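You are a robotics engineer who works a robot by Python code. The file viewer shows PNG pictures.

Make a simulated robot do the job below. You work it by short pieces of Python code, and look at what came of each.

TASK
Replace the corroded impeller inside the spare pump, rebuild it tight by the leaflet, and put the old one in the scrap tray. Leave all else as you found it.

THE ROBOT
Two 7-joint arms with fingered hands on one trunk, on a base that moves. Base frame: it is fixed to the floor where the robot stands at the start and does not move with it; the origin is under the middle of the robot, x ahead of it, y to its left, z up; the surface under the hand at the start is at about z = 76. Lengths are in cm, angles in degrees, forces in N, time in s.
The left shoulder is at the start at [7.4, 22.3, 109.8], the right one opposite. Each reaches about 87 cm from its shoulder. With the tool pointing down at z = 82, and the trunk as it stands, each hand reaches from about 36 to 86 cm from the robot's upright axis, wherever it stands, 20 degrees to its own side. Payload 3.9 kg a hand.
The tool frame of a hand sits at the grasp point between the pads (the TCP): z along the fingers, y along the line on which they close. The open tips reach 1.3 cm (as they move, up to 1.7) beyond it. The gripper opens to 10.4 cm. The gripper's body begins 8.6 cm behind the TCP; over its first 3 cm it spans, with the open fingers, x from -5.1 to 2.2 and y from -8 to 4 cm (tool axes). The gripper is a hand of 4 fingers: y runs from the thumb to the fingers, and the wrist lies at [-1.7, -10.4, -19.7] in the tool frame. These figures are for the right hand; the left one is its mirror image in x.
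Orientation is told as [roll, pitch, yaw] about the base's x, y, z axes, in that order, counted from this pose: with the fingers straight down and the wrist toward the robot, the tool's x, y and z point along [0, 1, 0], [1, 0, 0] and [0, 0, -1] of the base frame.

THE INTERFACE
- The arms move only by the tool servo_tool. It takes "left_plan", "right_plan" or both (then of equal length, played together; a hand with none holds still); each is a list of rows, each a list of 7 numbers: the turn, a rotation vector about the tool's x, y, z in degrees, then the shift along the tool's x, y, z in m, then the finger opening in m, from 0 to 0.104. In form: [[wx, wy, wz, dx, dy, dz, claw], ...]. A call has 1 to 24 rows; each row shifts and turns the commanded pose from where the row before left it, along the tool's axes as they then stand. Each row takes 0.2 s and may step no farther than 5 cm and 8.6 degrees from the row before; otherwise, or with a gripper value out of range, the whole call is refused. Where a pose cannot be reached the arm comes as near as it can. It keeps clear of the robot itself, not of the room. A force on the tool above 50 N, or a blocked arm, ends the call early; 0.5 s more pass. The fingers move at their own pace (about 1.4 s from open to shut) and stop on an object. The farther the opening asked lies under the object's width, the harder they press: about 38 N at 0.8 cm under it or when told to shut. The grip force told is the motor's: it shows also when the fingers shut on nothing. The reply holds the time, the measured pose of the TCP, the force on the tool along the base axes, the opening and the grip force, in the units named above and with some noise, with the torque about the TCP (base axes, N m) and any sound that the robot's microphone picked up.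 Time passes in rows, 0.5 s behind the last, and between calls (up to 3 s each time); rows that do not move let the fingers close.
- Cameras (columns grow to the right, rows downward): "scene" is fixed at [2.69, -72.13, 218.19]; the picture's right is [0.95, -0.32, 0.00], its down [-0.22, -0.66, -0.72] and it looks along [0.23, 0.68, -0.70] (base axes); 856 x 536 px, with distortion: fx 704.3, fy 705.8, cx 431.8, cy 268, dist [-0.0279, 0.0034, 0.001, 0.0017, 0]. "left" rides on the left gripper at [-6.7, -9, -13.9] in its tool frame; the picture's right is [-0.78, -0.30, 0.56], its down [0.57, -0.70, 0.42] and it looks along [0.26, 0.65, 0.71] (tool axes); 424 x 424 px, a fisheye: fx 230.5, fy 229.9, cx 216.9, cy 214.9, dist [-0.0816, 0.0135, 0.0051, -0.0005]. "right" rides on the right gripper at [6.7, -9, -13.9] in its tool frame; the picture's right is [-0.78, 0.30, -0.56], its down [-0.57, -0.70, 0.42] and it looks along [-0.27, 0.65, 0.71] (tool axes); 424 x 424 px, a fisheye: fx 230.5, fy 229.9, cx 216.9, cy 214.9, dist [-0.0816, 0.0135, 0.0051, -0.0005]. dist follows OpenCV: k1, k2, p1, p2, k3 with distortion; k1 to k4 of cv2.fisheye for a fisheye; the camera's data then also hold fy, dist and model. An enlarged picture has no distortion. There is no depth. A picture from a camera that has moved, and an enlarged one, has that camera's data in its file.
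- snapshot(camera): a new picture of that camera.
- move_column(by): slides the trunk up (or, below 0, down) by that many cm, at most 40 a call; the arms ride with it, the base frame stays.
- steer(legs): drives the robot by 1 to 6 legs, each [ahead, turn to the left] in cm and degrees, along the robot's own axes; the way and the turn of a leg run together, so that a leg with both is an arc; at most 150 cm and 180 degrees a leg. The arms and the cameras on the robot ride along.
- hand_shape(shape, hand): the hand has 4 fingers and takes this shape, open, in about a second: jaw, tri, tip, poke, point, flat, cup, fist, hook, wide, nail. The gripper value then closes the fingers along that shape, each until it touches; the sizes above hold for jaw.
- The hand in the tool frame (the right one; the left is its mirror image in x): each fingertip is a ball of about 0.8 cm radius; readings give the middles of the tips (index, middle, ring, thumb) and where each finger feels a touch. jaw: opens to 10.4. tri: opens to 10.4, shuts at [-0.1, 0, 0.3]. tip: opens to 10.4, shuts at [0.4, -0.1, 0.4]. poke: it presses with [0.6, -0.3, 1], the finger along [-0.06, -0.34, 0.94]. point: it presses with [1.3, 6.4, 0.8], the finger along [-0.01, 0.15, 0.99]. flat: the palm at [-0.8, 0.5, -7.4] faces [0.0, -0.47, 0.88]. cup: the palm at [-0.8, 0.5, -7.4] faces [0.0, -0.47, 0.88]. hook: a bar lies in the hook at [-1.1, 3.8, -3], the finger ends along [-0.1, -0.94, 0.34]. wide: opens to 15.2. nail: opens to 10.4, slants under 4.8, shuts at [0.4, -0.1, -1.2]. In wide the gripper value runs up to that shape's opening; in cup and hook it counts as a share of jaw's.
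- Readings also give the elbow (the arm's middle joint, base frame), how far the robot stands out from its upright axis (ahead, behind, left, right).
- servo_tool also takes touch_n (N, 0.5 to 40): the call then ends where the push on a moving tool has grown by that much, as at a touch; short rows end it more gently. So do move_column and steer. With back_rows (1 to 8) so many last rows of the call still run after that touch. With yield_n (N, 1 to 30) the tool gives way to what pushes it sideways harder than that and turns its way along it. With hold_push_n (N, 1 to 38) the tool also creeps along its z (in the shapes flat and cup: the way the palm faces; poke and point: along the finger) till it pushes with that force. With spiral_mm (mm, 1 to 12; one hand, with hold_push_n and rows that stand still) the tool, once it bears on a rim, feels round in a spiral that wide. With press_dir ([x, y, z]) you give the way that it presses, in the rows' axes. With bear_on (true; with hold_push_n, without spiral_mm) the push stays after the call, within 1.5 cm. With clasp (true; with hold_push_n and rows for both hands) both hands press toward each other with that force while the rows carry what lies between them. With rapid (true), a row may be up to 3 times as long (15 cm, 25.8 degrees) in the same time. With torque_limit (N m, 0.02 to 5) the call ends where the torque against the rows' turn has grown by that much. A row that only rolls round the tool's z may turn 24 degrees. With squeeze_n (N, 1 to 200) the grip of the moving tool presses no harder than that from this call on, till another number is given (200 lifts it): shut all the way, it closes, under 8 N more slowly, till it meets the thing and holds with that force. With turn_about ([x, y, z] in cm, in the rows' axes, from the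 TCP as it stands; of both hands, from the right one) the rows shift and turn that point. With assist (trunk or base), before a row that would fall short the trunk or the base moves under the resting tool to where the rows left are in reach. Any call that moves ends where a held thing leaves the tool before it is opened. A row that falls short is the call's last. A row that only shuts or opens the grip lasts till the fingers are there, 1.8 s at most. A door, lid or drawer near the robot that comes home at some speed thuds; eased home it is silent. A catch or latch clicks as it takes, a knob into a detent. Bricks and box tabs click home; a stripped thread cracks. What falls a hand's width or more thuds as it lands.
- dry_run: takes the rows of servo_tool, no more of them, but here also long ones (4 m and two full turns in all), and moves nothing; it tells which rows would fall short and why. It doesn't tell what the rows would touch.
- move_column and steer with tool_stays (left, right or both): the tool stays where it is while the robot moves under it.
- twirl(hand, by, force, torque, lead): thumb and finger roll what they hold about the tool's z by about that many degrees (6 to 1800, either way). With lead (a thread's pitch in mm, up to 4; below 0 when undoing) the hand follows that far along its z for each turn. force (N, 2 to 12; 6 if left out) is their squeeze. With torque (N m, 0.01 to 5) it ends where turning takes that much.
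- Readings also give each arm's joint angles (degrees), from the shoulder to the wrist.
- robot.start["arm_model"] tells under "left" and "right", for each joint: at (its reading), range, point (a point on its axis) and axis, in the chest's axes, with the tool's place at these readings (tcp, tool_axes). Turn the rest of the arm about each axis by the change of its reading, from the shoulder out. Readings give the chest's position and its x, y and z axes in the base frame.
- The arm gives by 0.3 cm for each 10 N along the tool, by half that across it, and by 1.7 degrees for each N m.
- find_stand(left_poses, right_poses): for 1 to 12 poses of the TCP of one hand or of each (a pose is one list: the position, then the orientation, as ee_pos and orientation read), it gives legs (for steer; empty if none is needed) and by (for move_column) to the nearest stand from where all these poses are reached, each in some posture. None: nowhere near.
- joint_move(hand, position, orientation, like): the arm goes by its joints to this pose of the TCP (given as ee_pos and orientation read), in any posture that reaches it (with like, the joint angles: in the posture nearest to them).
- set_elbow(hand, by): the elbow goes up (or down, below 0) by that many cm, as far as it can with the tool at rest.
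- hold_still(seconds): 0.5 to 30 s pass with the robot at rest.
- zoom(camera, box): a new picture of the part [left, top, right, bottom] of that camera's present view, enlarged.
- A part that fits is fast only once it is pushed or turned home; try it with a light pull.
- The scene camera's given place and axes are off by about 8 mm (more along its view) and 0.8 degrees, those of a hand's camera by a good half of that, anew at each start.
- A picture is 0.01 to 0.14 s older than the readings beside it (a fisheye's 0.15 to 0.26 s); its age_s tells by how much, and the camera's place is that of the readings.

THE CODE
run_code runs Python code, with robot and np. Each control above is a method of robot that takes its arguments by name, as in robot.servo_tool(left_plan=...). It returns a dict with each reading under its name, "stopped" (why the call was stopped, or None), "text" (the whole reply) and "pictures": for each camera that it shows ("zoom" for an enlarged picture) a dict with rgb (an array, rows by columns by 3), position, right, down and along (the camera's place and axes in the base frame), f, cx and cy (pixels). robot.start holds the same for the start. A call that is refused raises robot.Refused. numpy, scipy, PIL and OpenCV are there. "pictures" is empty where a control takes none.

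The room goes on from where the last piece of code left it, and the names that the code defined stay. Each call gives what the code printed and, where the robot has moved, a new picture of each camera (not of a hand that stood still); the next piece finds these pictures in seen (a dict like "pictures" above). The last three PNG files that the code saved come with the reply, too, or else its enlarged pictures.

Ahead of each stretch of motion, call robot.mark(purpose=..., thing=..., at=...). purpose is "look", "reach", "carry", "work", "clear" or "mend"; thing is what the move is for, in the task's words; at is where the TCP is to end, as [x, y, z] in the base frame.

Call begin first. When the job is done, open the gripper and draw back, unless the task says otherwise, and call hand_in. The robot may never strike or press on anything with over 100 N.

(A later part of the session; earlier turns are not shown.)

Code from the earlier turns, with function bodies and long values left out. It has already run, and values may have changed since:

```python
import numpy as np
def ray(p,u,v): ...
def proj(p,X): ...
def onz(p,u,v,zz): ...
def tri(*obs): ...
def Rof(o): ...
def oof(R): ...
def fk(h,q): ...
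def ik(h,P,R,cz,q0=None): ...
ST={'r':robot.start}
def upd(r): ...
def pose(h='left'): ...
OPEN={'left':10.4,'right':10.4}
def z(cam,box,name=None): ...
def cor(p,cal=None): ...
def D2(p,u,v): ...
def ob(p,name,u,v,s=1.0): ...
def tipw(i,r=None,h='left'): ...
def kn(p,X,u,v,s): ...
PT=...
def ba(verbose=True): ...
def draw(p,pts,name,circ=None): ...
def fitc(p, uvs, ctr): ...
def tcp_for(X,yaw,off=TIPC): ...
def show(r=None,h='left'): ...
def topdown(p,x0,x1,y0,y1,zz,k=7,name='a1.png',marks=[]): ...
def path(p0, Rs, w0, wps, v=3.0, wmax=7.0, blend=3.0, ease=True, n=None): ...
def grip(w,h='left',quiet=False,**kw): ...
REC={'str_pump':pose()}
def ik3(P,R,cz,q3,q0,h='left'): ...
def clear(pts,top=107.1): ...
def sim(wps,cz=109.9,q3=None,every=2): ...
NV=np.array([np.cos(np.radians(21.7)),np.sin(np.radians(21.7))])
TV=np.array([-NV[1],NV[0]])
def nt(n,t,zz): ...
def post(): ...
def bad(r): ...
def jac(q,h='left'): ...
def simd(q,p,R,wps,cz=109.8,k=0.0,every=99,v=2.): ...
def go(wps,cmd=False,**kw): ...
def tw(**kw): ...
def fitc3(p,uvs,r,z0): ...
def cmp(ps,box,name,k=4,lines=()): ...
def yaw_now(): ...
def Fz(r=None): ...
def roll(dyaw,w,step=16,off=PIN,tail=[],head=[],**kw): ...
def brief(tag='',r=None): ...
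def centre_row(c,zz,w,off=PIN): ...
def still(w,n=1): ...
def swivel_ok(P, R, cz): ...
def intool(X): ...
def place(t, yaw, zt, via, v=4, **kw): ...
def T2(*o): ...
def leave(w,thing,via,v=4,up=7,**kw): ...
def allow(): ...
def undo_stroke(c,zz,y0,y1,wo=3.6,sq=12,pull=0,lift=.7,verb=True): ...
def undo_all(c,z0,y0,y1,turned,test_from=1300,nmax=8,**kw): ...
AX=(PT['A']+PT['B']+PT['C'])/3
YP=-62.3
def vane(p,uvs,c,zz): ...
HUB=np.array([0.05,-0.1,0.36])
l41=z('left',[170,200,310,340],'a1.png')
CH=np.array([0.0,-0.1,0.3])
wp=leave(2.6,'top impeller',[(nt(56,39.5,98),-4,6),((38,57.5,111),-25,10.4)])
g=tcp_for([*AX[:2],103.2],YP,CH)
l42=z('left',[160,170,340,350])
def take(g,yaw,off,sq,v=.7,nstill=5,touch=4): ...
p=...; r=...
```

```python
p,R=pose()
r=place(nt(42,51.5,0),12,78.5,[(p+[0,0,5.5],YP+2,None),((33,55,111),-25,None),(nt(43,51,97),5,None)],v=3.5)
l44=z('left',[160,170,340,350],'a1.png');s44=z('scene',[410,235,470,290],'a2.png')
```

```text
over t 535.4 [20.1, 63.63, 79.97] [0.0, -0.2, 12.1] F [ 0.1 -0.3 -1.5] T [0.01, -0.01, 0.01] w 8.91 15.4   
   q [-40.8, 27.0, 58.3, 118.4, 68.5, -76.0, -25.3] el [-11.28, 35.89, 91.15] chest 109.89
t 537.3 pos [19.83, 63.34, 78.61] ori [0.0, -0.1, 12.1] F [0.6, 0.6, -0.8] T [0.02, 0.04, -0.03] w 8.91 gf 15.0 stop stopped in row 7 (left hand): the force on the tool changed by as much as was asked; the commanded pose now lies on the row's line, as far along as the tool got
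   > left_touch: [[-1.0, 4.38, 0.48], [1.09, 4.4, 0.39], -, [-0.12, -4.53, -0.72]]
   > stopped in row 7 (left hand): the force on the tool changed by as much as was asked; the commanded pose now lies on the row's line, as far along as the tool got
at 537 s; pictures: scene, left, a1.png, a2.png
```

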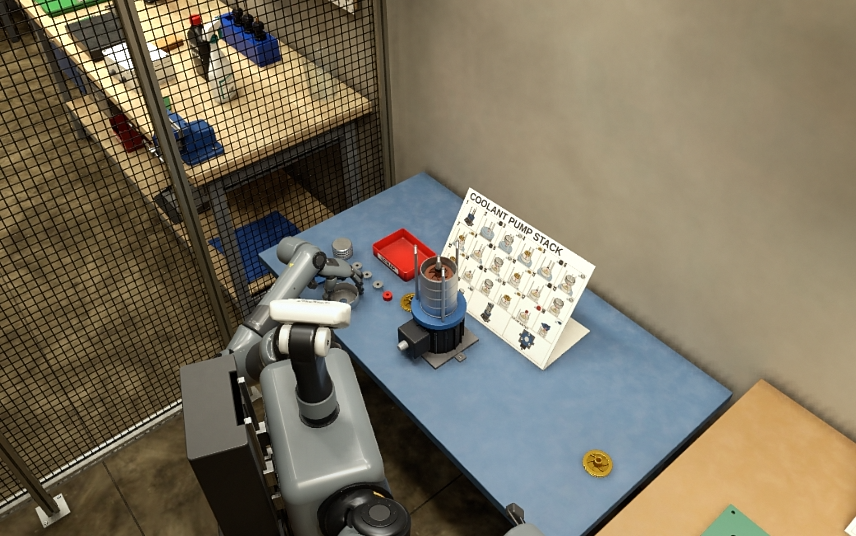

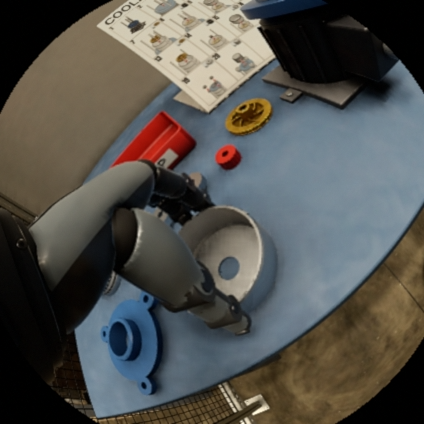

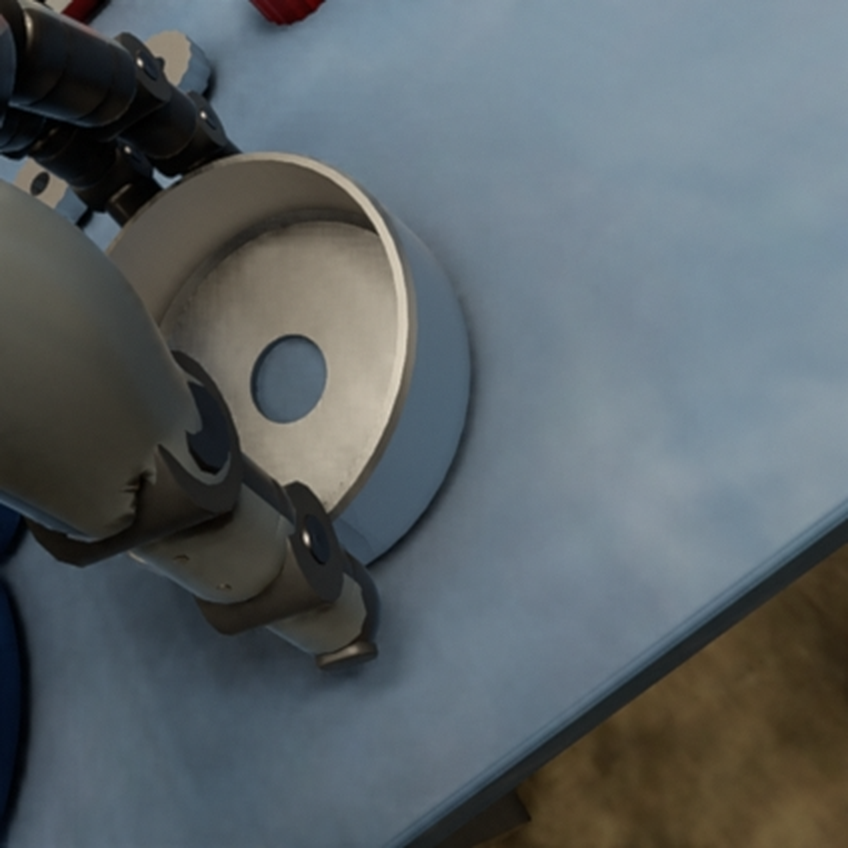

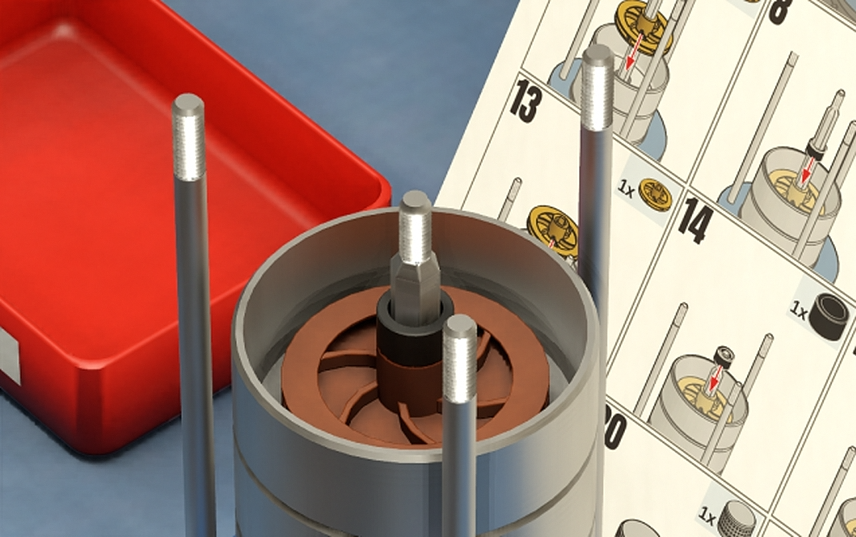

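```python
print('spacer top',fitc(s44,[(376,312),(453,313),(415,340),(385,295)],AX),'bottom',fitc(s44,[(415,367),(380,350)],AX))
print('vanes',vane(s44,[(322,355),(342,427),(430,446),(504,402),(491,336),(376,317)][:5],AX,99.8))
r=upd(robot.servo_tool(left_plan=[[0,0,0,0,0,.0008,0]]));REC['c1_tab']=pose();lc1t=l44
wp=leave(10.4,'top chamber',[(nt(43,51,97),5,2.6),((33,55,111),-25,None)])
g=tcp_for([*AX[:2],101.8],YP,HUB)
robot.mark(purpose='reach',thing='spacer',at=g.tolist())
r=go(wp+[(g+[0,0,10],YP+3,None),(g+[0,0,5.2],YP,None)],v=4,wmax=8,blend=5);post();print(r['left_fingertips'])
l45=z('left',[170,200,310,340]);draw(l45,[PT['A'],PT['C'],PT['S']],'a1.png',[((*AX[:2],101.35),4.5),((*AX[:2],102.2),.95)])
```

```text
spacer top (array([218.59, 121.13]), np.float64(0.0)) bottom (array([100.97,   0.86]), np.float64(0.0))
vanes (np.float64(21.60343863333283), array([23. , 26.8, 20.9, 19.4, 18.1]), array([2.38, 2.49, 2.46, 2.4 , 2.39]), array([40.71, 41.96, 99.8 ]))
t 543.5 pos [40.99, 42.35, 107.44] ori [-0.2, 0.1, -62.1] F [0.0, -0.3, 0.3] T [-0.05, -0.04, -0.01] w 2.69 gf 0.1 stop None
   err [ 0.19 -0.09  0.08]
   q [-23.9, 91.0, 53.2, 105.8, 128.7, -92.1, -41.7] el [5.51, 51.09, 112.75] chest 109.95
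[[-0.96, 2.1, 0.49], [1.1, 2.06, 0.4], [3.06, -0.68, -5.35], [-0.02, -2.16, 0.28]]
at 543 s; pictures: scene, left, a1.png
```

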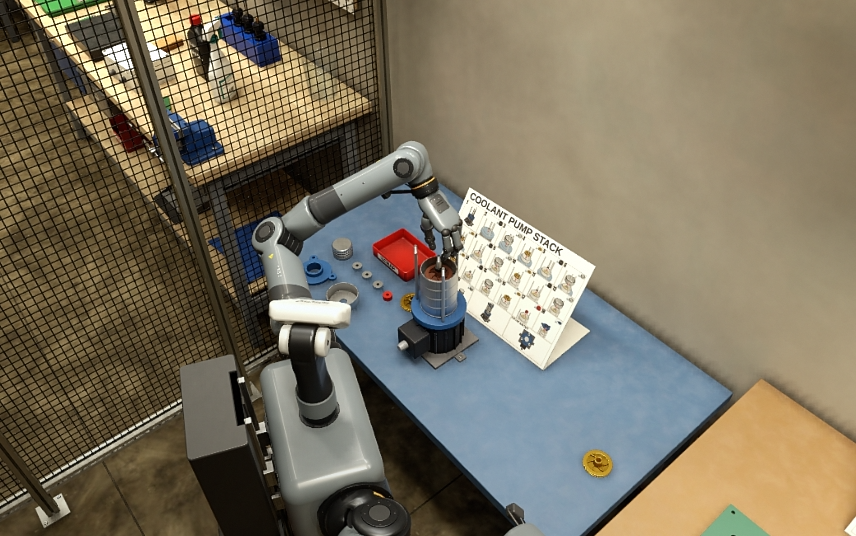

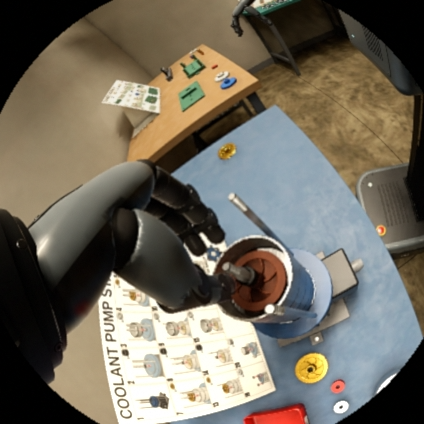

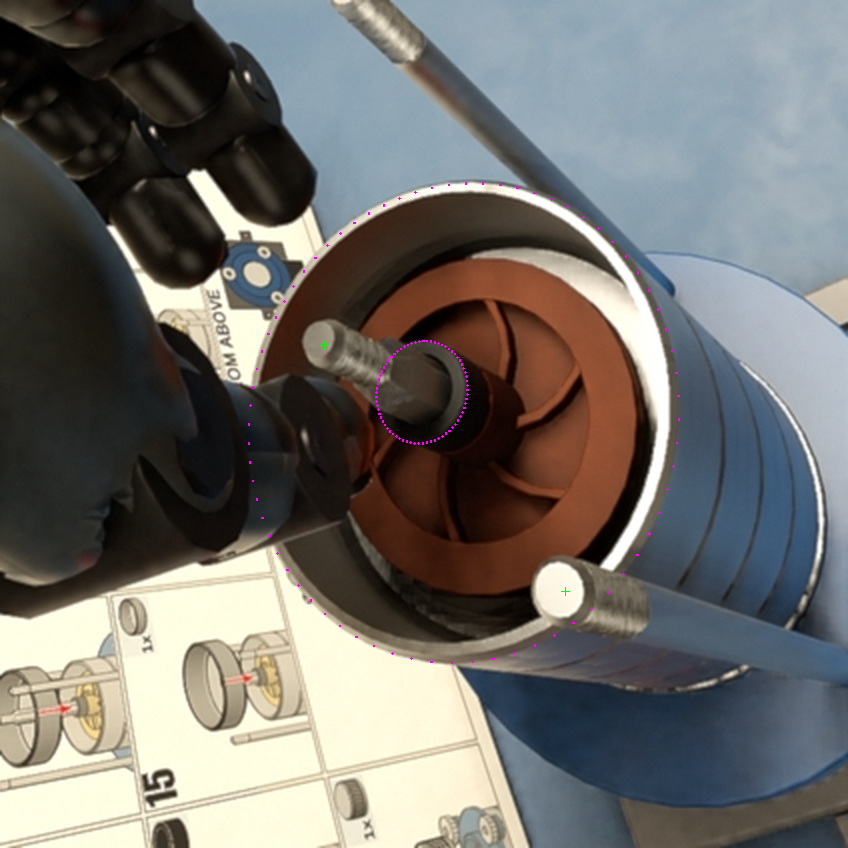

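```python
print(vane(l45,[(490,299),(579,376),(559,497),(455,540),(373,472)],AX,99.8))
if take(g,YP,HUB,10):
    REC['sp_pump']=pose();lsp=z('left',[170,200,310,340],'a3.png')
    robot.mark(purpose='carry',thing='spacer',at=nt(46,41,77.3).tolist())
    p,R=pose()
    r=go([(p+[0,0,5.4],R,None)],v=.5,ease=False,touch_n=6,still=1,quiet=True);brief('lift');print(r['left_fingertips'],r.get('left_touch'))
l46=z('left',[170,200,310,340],'a1.png');s46=z('scene',[405,225,485,295],'a2.png')
```

```text
(np.float64(21.882935268609682), array([23.4, 19.7, 20. , 21.2, 25.1]), array([2.48, 2.33, 2.3 , 2.35, 2.52]), array([40.48, 42.87, 99.8 ]))
down t 546.0 [40.76, 42.43, 101.92] [0.0, 0.1, -62.5] F [-1.1  0.  -0.6] T [0.0, 0.02, -0.01] w 2.69 0.0   
    [[-0.96, 2.1, 0.49], [1.1, 2.06, 0.4], [3.06, -0.68, -5.35], [-0.02, -2.16, 0.28]] None
grip t 548.2 [40.76, 42.45, 102.26] [0.0, 0.1, -62.5] F [-0.52  0.95  0.18] T [0.0, 0.02, -0.07] w 1.06 8.7   
    [[-0.8, 1.31, 0.37], [1.1, 1.11, 0.35], [2.99, -0.53, -6.17], [0.03, -1.42, 0.33]] [[-0.48, 0.76, 0.35], [0.59, 0.86, 0.44], None, [0.06, -0.73, 0.26]]
lift t 550.9 [40.73, 42.49, 107.72] [0.0, 0.1, -62.5] F [ 0.2 -0.5 -0.4] T [0.03, 0.02, 0.01] w 1.02 9.7   
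[[-0.8, 1.37, 0.49], [1.1, 1.19, 0.35], [3.02, -0.52, -6.56], [0.01, -1.27, 0.3]] [[-0.48, 0.84, 0.47], [0.64, 0.95, 0.4], None, [0.14, -0.7, 0.32]]
at 551 s; pictures: scene, left, a3.png, a1.png, a2.png
```

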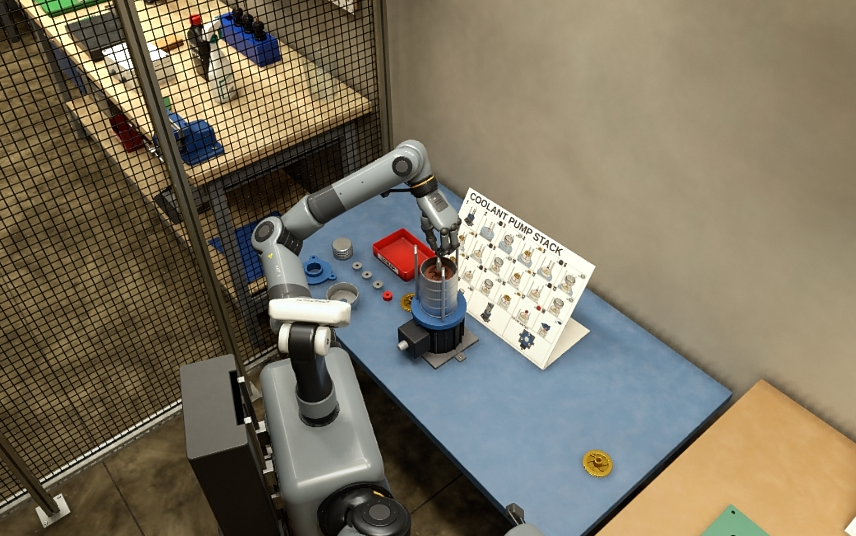

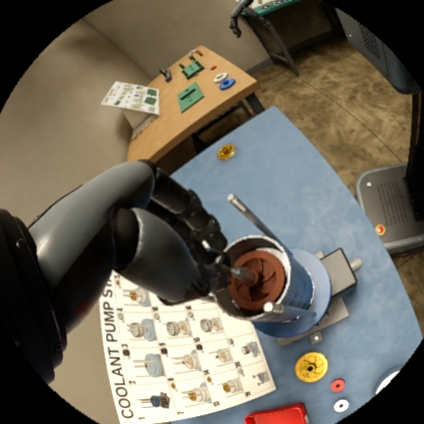

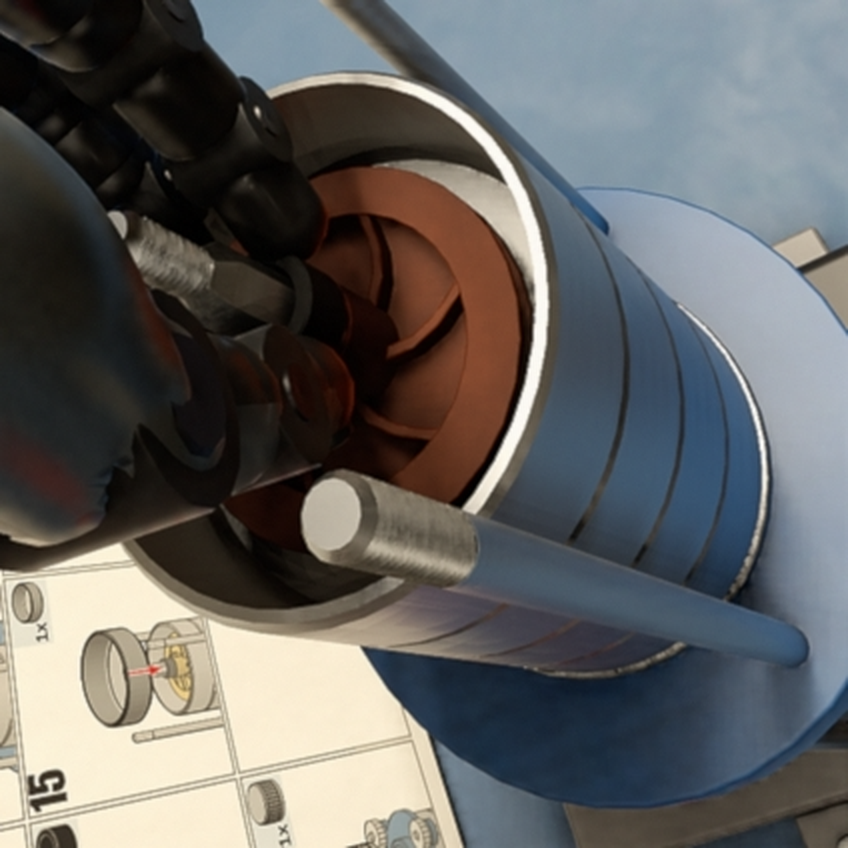

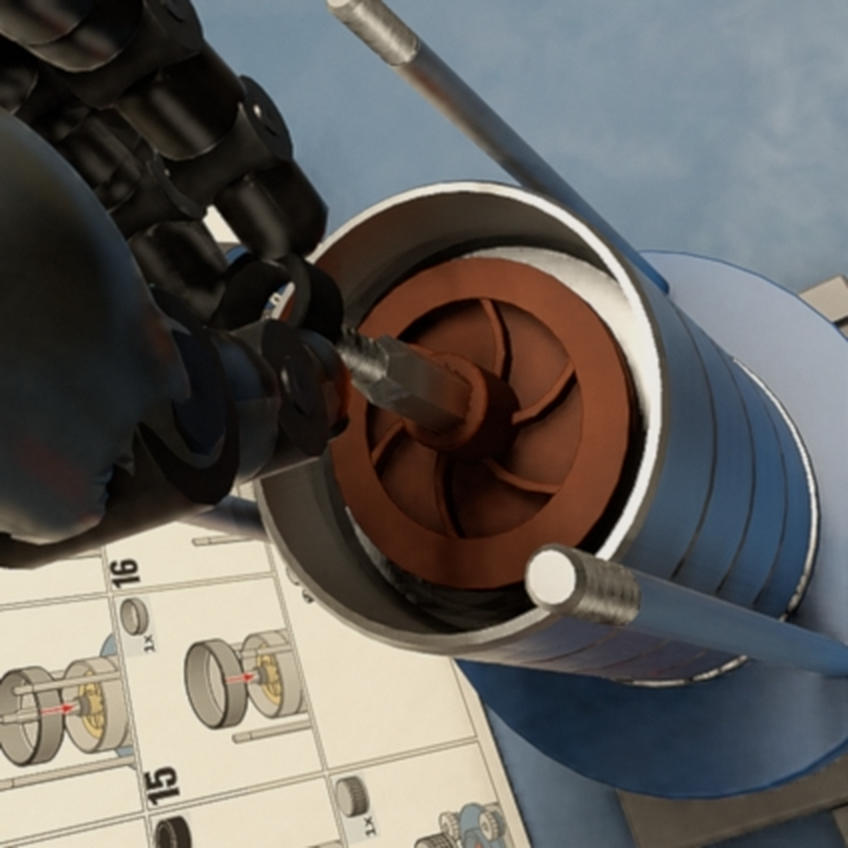

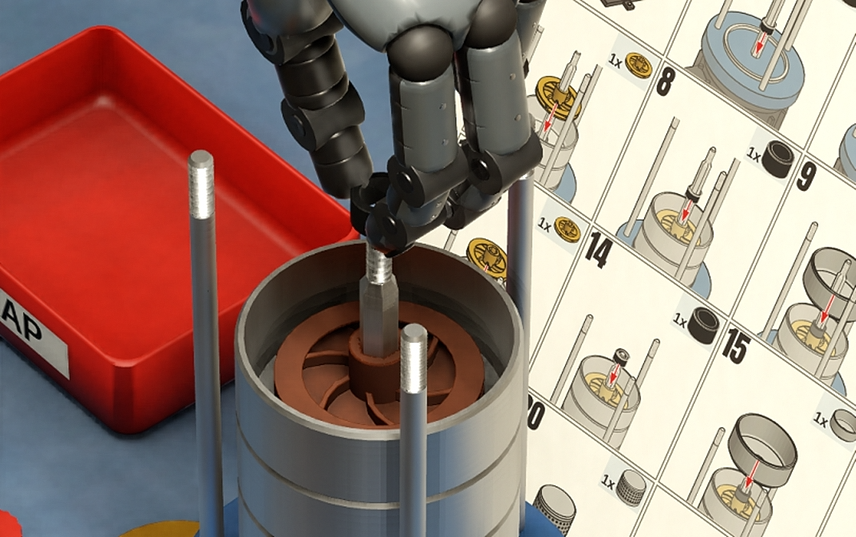

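```python
p,R=pose()
r=place(nt(45.5,41,0),-2.3,77.4,[(p+[0,0,4.5],YP+2,None),((35,53,110),-25,None),(nt(46,42,96),-4,None)],v=3.8)
l47=z('left',[170,200,310,340],'a1.png');s47=z('scene',[335,265,415,335],'a2.png')
```

```text
over t 554.9 [27.25, 54.94, 78.38] [0.0, 0.0, -2.3] F [-0.2 -0.4 -0.2] T [0.0, 0.0, -0.02] w 1.07 10.2   
   q [-44.5, 32.3, 44.9, 127.1, 69.5, -69.1, -23.3] el [-11.98, 37.51, 93.16] chest 110.02
t 556.6 pos [27.14, 55.01, 77.34] ori [0.1, 0.0, -2.3] F [0.4, 0.3, -0.1] T [0.0, 0.02, -0.01] w 1.06 gf 9.7 stop stopped in row 6 (left hand): the force on the tool changed by as much as was asked; the commanded pose now lies on the row's line, as far along as the tool got
   > left_touch: [[-0.5, 0.77, 0.29], [0.73, 0.79, 0.43], -, [0.01, -0.7, 0.31]]
   > stopped in row 6 (left hand): the force on the tool changed by as much as was asked; the commanded pose now lies on the row's line, as far along as the tool got
at 557 s; pictures: scene, left, a1.png, a2.png
```

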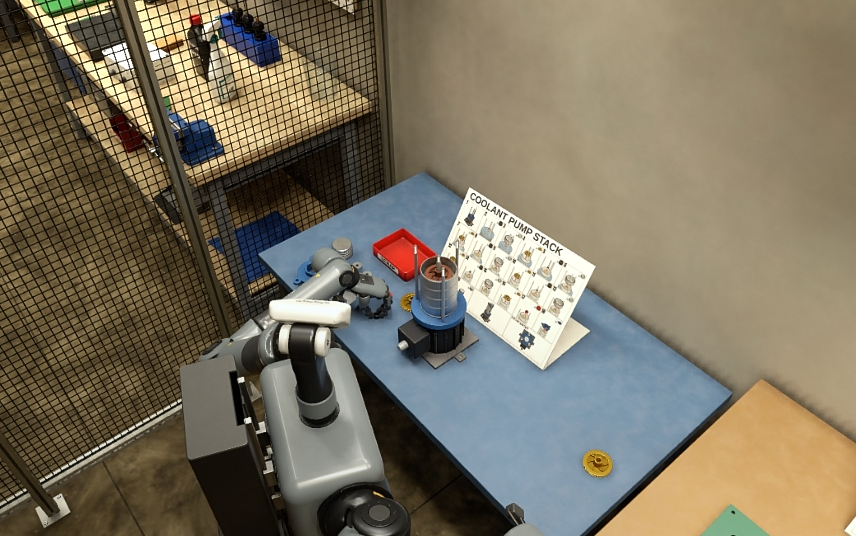

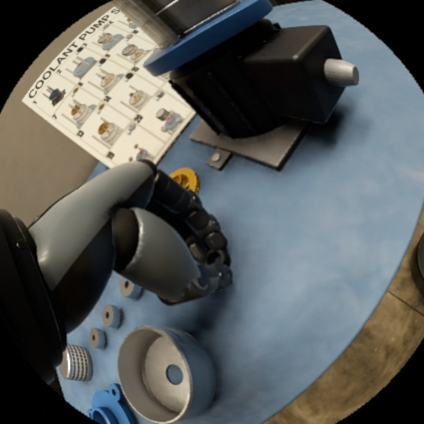

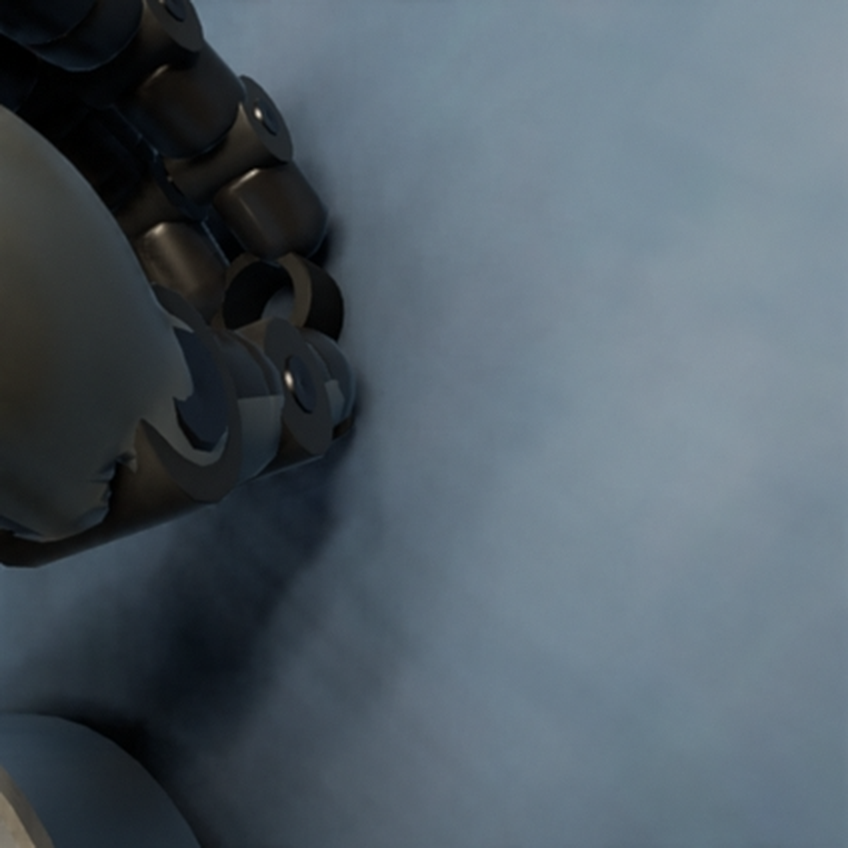

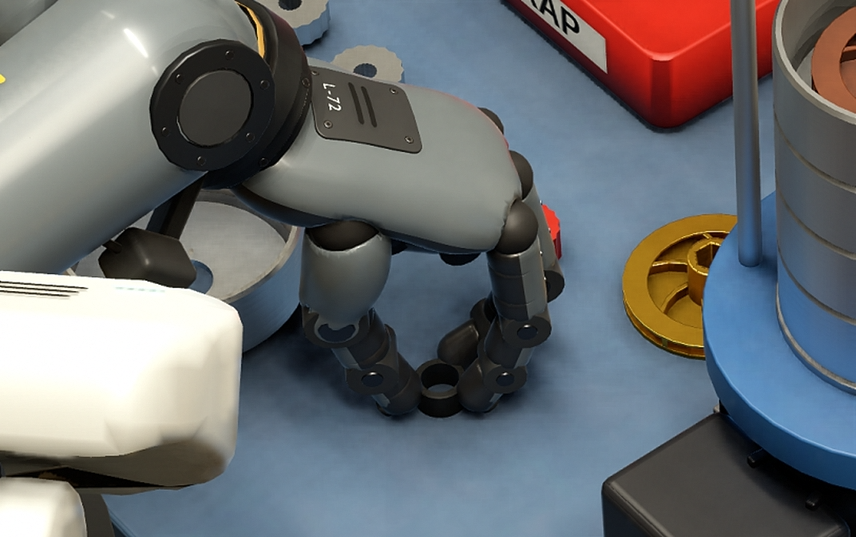

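```python
REC['sp_tab']=pose();lspt=l47
HUBD=np.array([0.12,0.1,0.36])
wp=leave(2.1,'spacer',[(nt(46,42,96),-4,None),((35,53,110),-25,None)])
g=tcp_for([*AX[:2],100.72],YP,HUBD)
robot.mark(purpose='reach',thing='corroded impeller',at=g.tolist())
r=go(wp+[(g+[0,0,11],YP+3,None),(g+[0,0,6.4],YP,None)],v=4,wmax=8,blend=5);post();print(r['left_fingertips'])
l48=z('left',[170,200,310,340]);draw(l48,[PT['A'],PT['C'],PT['S']],'a1.png',[((*AX[:2],101.35),4.5),((*AX[:2],101.1),.95)])
s48=z('scene',[335,265,415,335],'a2.png')
def take(g,yaw,off,sq,c=None,v=.7,nstill=5,touch=4):
    r=go([(g,yaw,None)],v=v,ease=False,touch_n=touch,quiet=True);brief('down');print('   ',r['left_fingertips'],r.get('left_touch'))
    if bad(r): return False
    if c is None: c=g+Rof([0,0,yaw])@off
    r=upd(robot.servo_tool(left_plan=[centre_row(c,c[2],0,off)]+still(0,nstill),squeeze_n=sq));OPEN['left']=0;brief('grip');print('   ',r['left_fingertips'],r.get('left_touch'))
    return not bad(r)
if not bad(r) and take(g,YP,HUB,15,c=np.r_[AX[:2],100.72]):
    REC['old_pump']=pose()
lold=z('left',[170,200,310,340],'a3.png')
```

```text
t 562.0 pos [40.74, 42.45, 107.52] ori [0.2, 0.0, -62.6] F [0.3, 0.0, -0.1] T [0.02, -0.01, -0.02] w 2.18 gf 0.1 stop None
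   err [ 0.1  -0.13  0.04]
   q [-24.1, 90.4, 53.7, 106.1, 128.6, -92.5, -42.2] el [5.26, 51.18, 112.7] chest 110.19
[[-0.78, 1.81, 0.36], [1.15, 1.7, 0.46], [3.02, -0.65, -5.42], [-0.04, -1.85, 0.31]]
down t 565.1 [40.48, 42.65, 101.13] [0.3, 0.0, -62.1] F [-0.5 -0.2  0.1] T [-0.01, -0.01, 0.01] w 2.18 0.1   
    [[-0.78, 1.81, 0.36], [1.15, 1.7, 0.46], [3.02, -0.65, -5.42], [-0.04, -1.85, 0.31]] None
grip t 566.8 [40.61, 42.4, 101.02] [-0.3, -0.3, -62.1] F [-0.97  0.78  0.4 ] T [-0.05, 0.01, 0.0] w 0.93 15.0   
    [[-0.83, 1.25, 0.43], [1.08, 1.11, 0.3], [2.99, -0.78, -6.09], [0.04, -1.38, 0.28]] [[-0.44, 0.8, 0.38], [0.69, 0.86, 0.37], None, [-0.02, -0.85, 0.33]]
at 567 s; pictures: scene, left, a1.png, a2.png, a3.png
```

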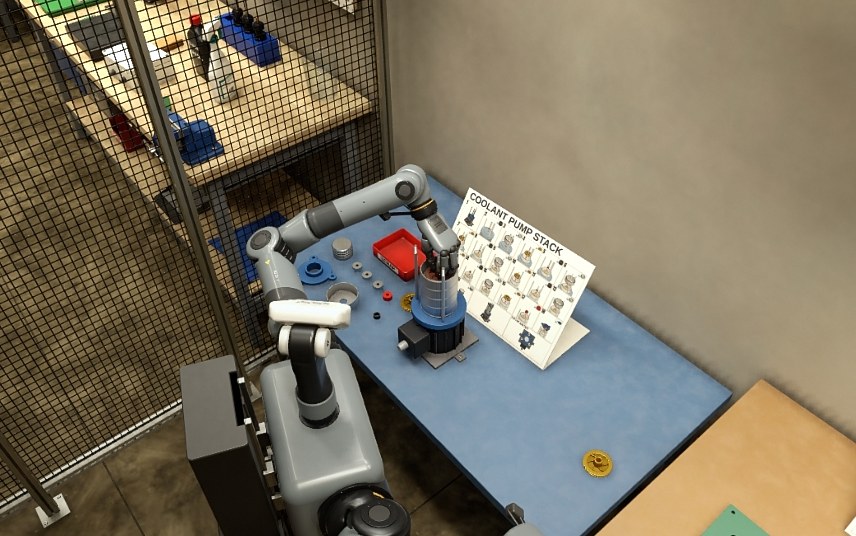

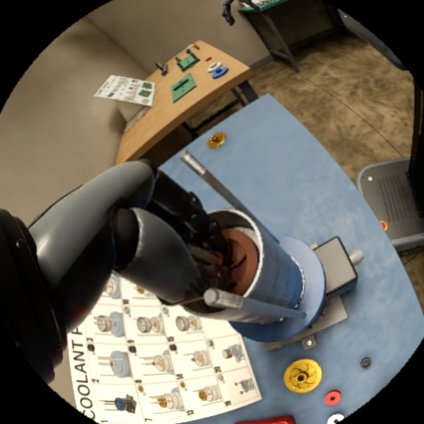

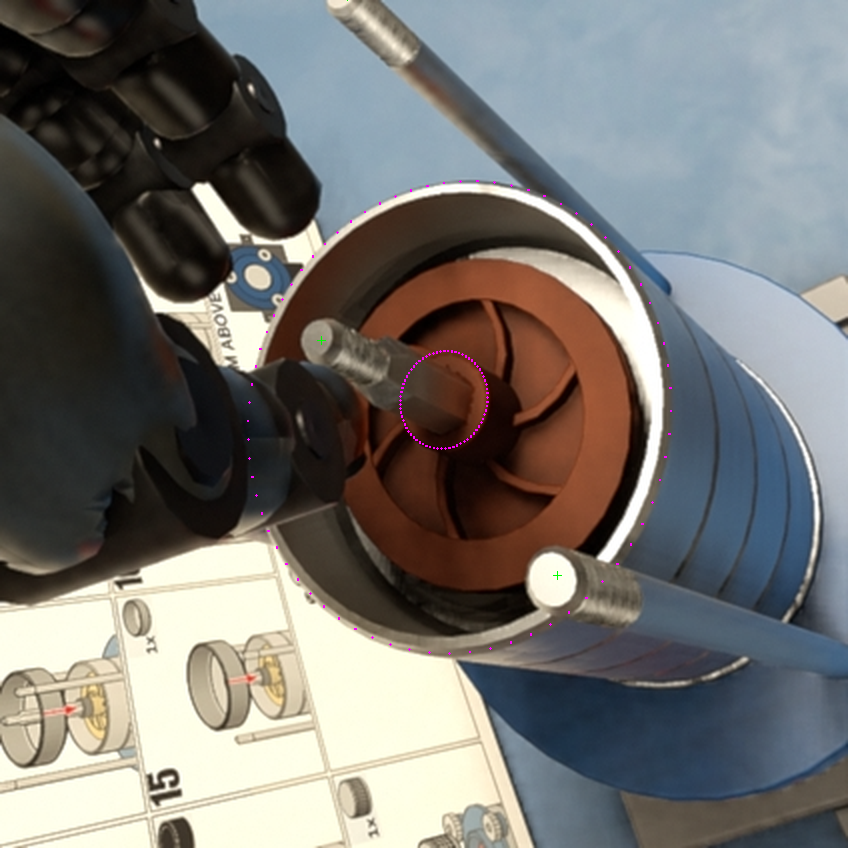

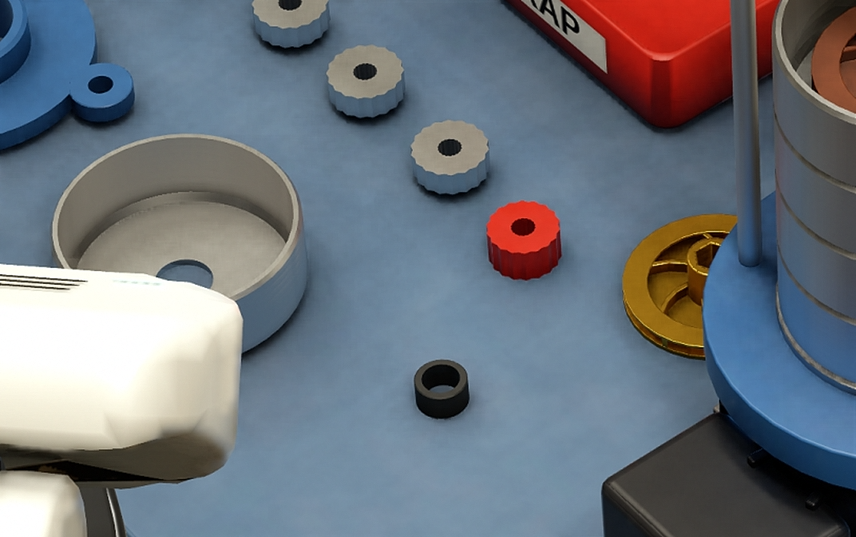

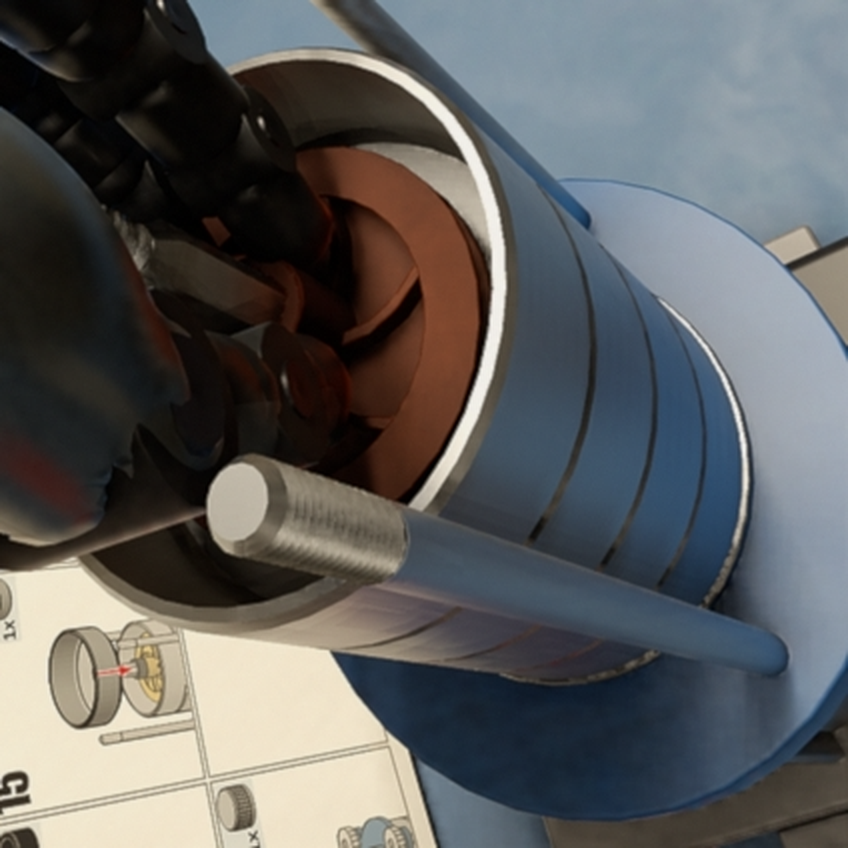

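```python
robot.mark(purpose='carry',thing='corroded impeller',at=nt(65.5,54.3,78.5).tolist())
p,R=pose()
r=go([(np.r_[p[:2]+[.1,.05],p[2]+7.4],R,None)],v=.5,ease=False,touch_n=9,still=1,quiet=True);brief('lift');print(r['left_fingertips'],r.get('left_touch'))
l49=z('left',[170,200,310,340],'a1.png');s49=z('scene',[365,220,445,290],'a2.png')
```

```text
lift t 570.1 [40.89, 42.49, 108.42] [-0.2, -0.3, -62.1] F [ 0.4  0.7 -0.9] T [0.0, 0.0, 0.0] w 0.86 15.0   
[[-0.83, 1.25, 0.43], [1.08, 1.11, 0.3], [3.0, -0.44, -6.3], [0.04, -1.38, 0.28]] [[-0.38, 0.88, 0.34], [0.7, 0.92, 0.41], None, [-0.11, -0.77, 0.37]]
at 570 s; pictures: scene, left, a1.png, a2.png
```

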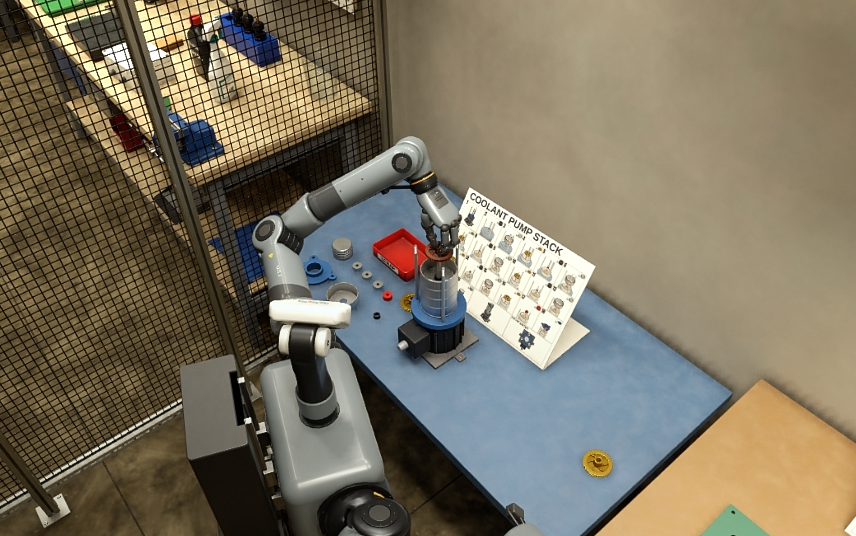

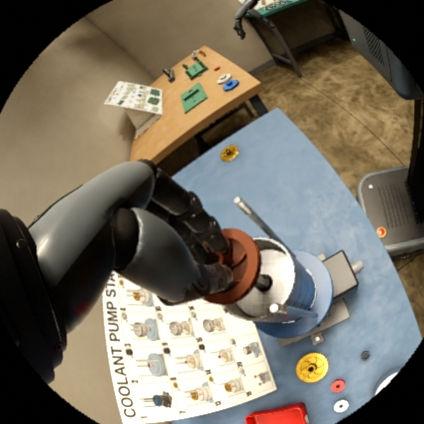

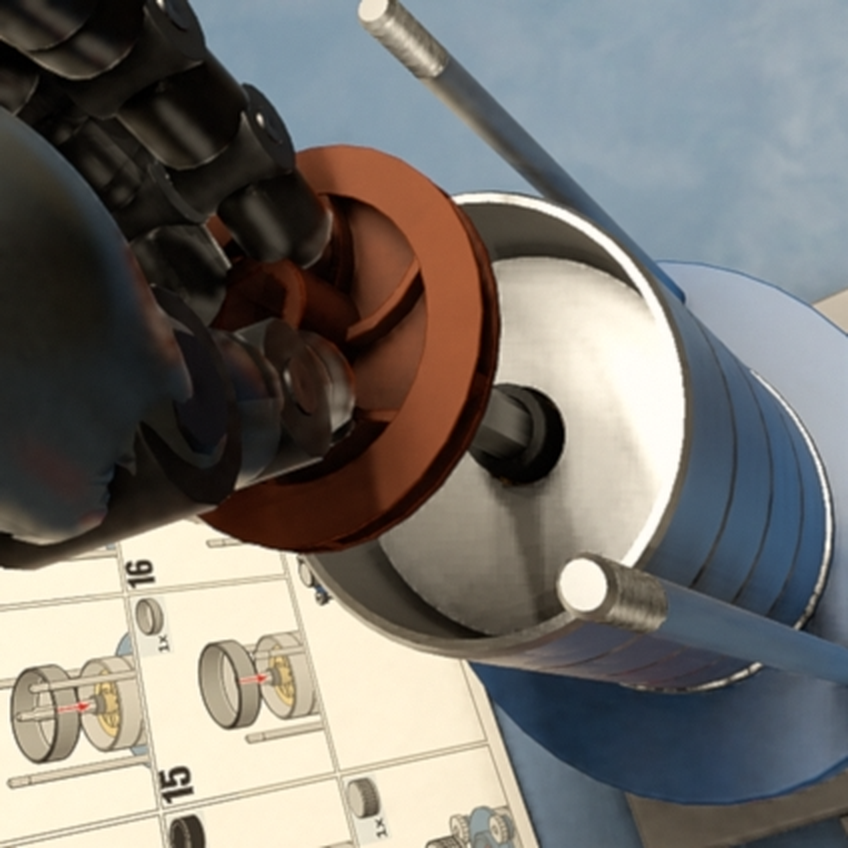

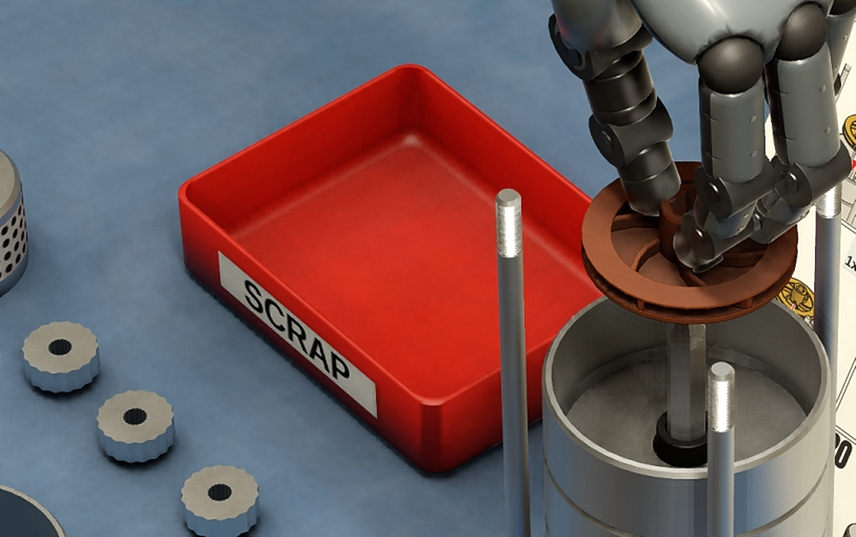

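```python
q=cor(s49);b=onz(q,432,474,76.2);o,d=ray(q,430,404);s=((b-o)[:2]@d[:2])/(d[:2]@d[:2]);hz=(o+s*d)[2]
c1,c2,c3=onz(q,430,404,hz),onz(q,410,63,hz),onz(q,178,188,hz);TC=(c1+c2)/2;print(hz,c1,c2,c3,TC,TC[:2]@NV,TC[:2]@TV)
p,R=pose()
robot.mark(purpose='carry',thing='corroded impeller',at=[TC[0],TC[1],78.4])
r=place(TC,10,78.4,[(p+[0,0,5],YP+2,None),((39.5,58,111),-25,None),((39.5,71,97),5,None)],v=3.8)
l50=z('left',[120,130,340,350],'a1.png');s50=z('scene',[365,220,445,290],'a2.png')
```

```text
79.8404594925747 [38.49 65.14 79.84] [43.22 83.75 79.84] [32.71 79.56 79.84] [40.85 74.45 79.84] 65.4842101373591 54.064234184288225
over t 574.3 [40.78, 74.48, 79.58] [0.0, 0.5, 10.0] F [-0.5  0.5 -1.3] T [0.02, 0.02, 0.02] w 0.71 14.9   
   q [-17.4, 74.2, 19.4, 71.4, 89.0, -53.2, -23.0] el [4.86, 50.41, 102.89] chest 110.12
t 576.1 pos [40.75, 74.49, 78.54] ori [0.3, -0.2, 10.1] F [0.7, -0.3, 0.4] T [0.01, -0.05, 0.02] w 0.72 gf 15.0 stop stopped in row 6 (left hand): the force on the tool changed by as much as was asked; the commanded pose now lies on the row's line, as far along as the tool got
   > left_touch: [[-0.43, 0.96, 0.39], [0.66, 0.78, 0.55], -, [-0.1, -0.78, 0.32]]
   > stopped in row 6 (left hand): the force on the tool changed by as much as was asked; the commanded pose now lies on the row's line, as far along as the tool got
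at 576 s; pictures: scene, left, a1.png, a2.png
```

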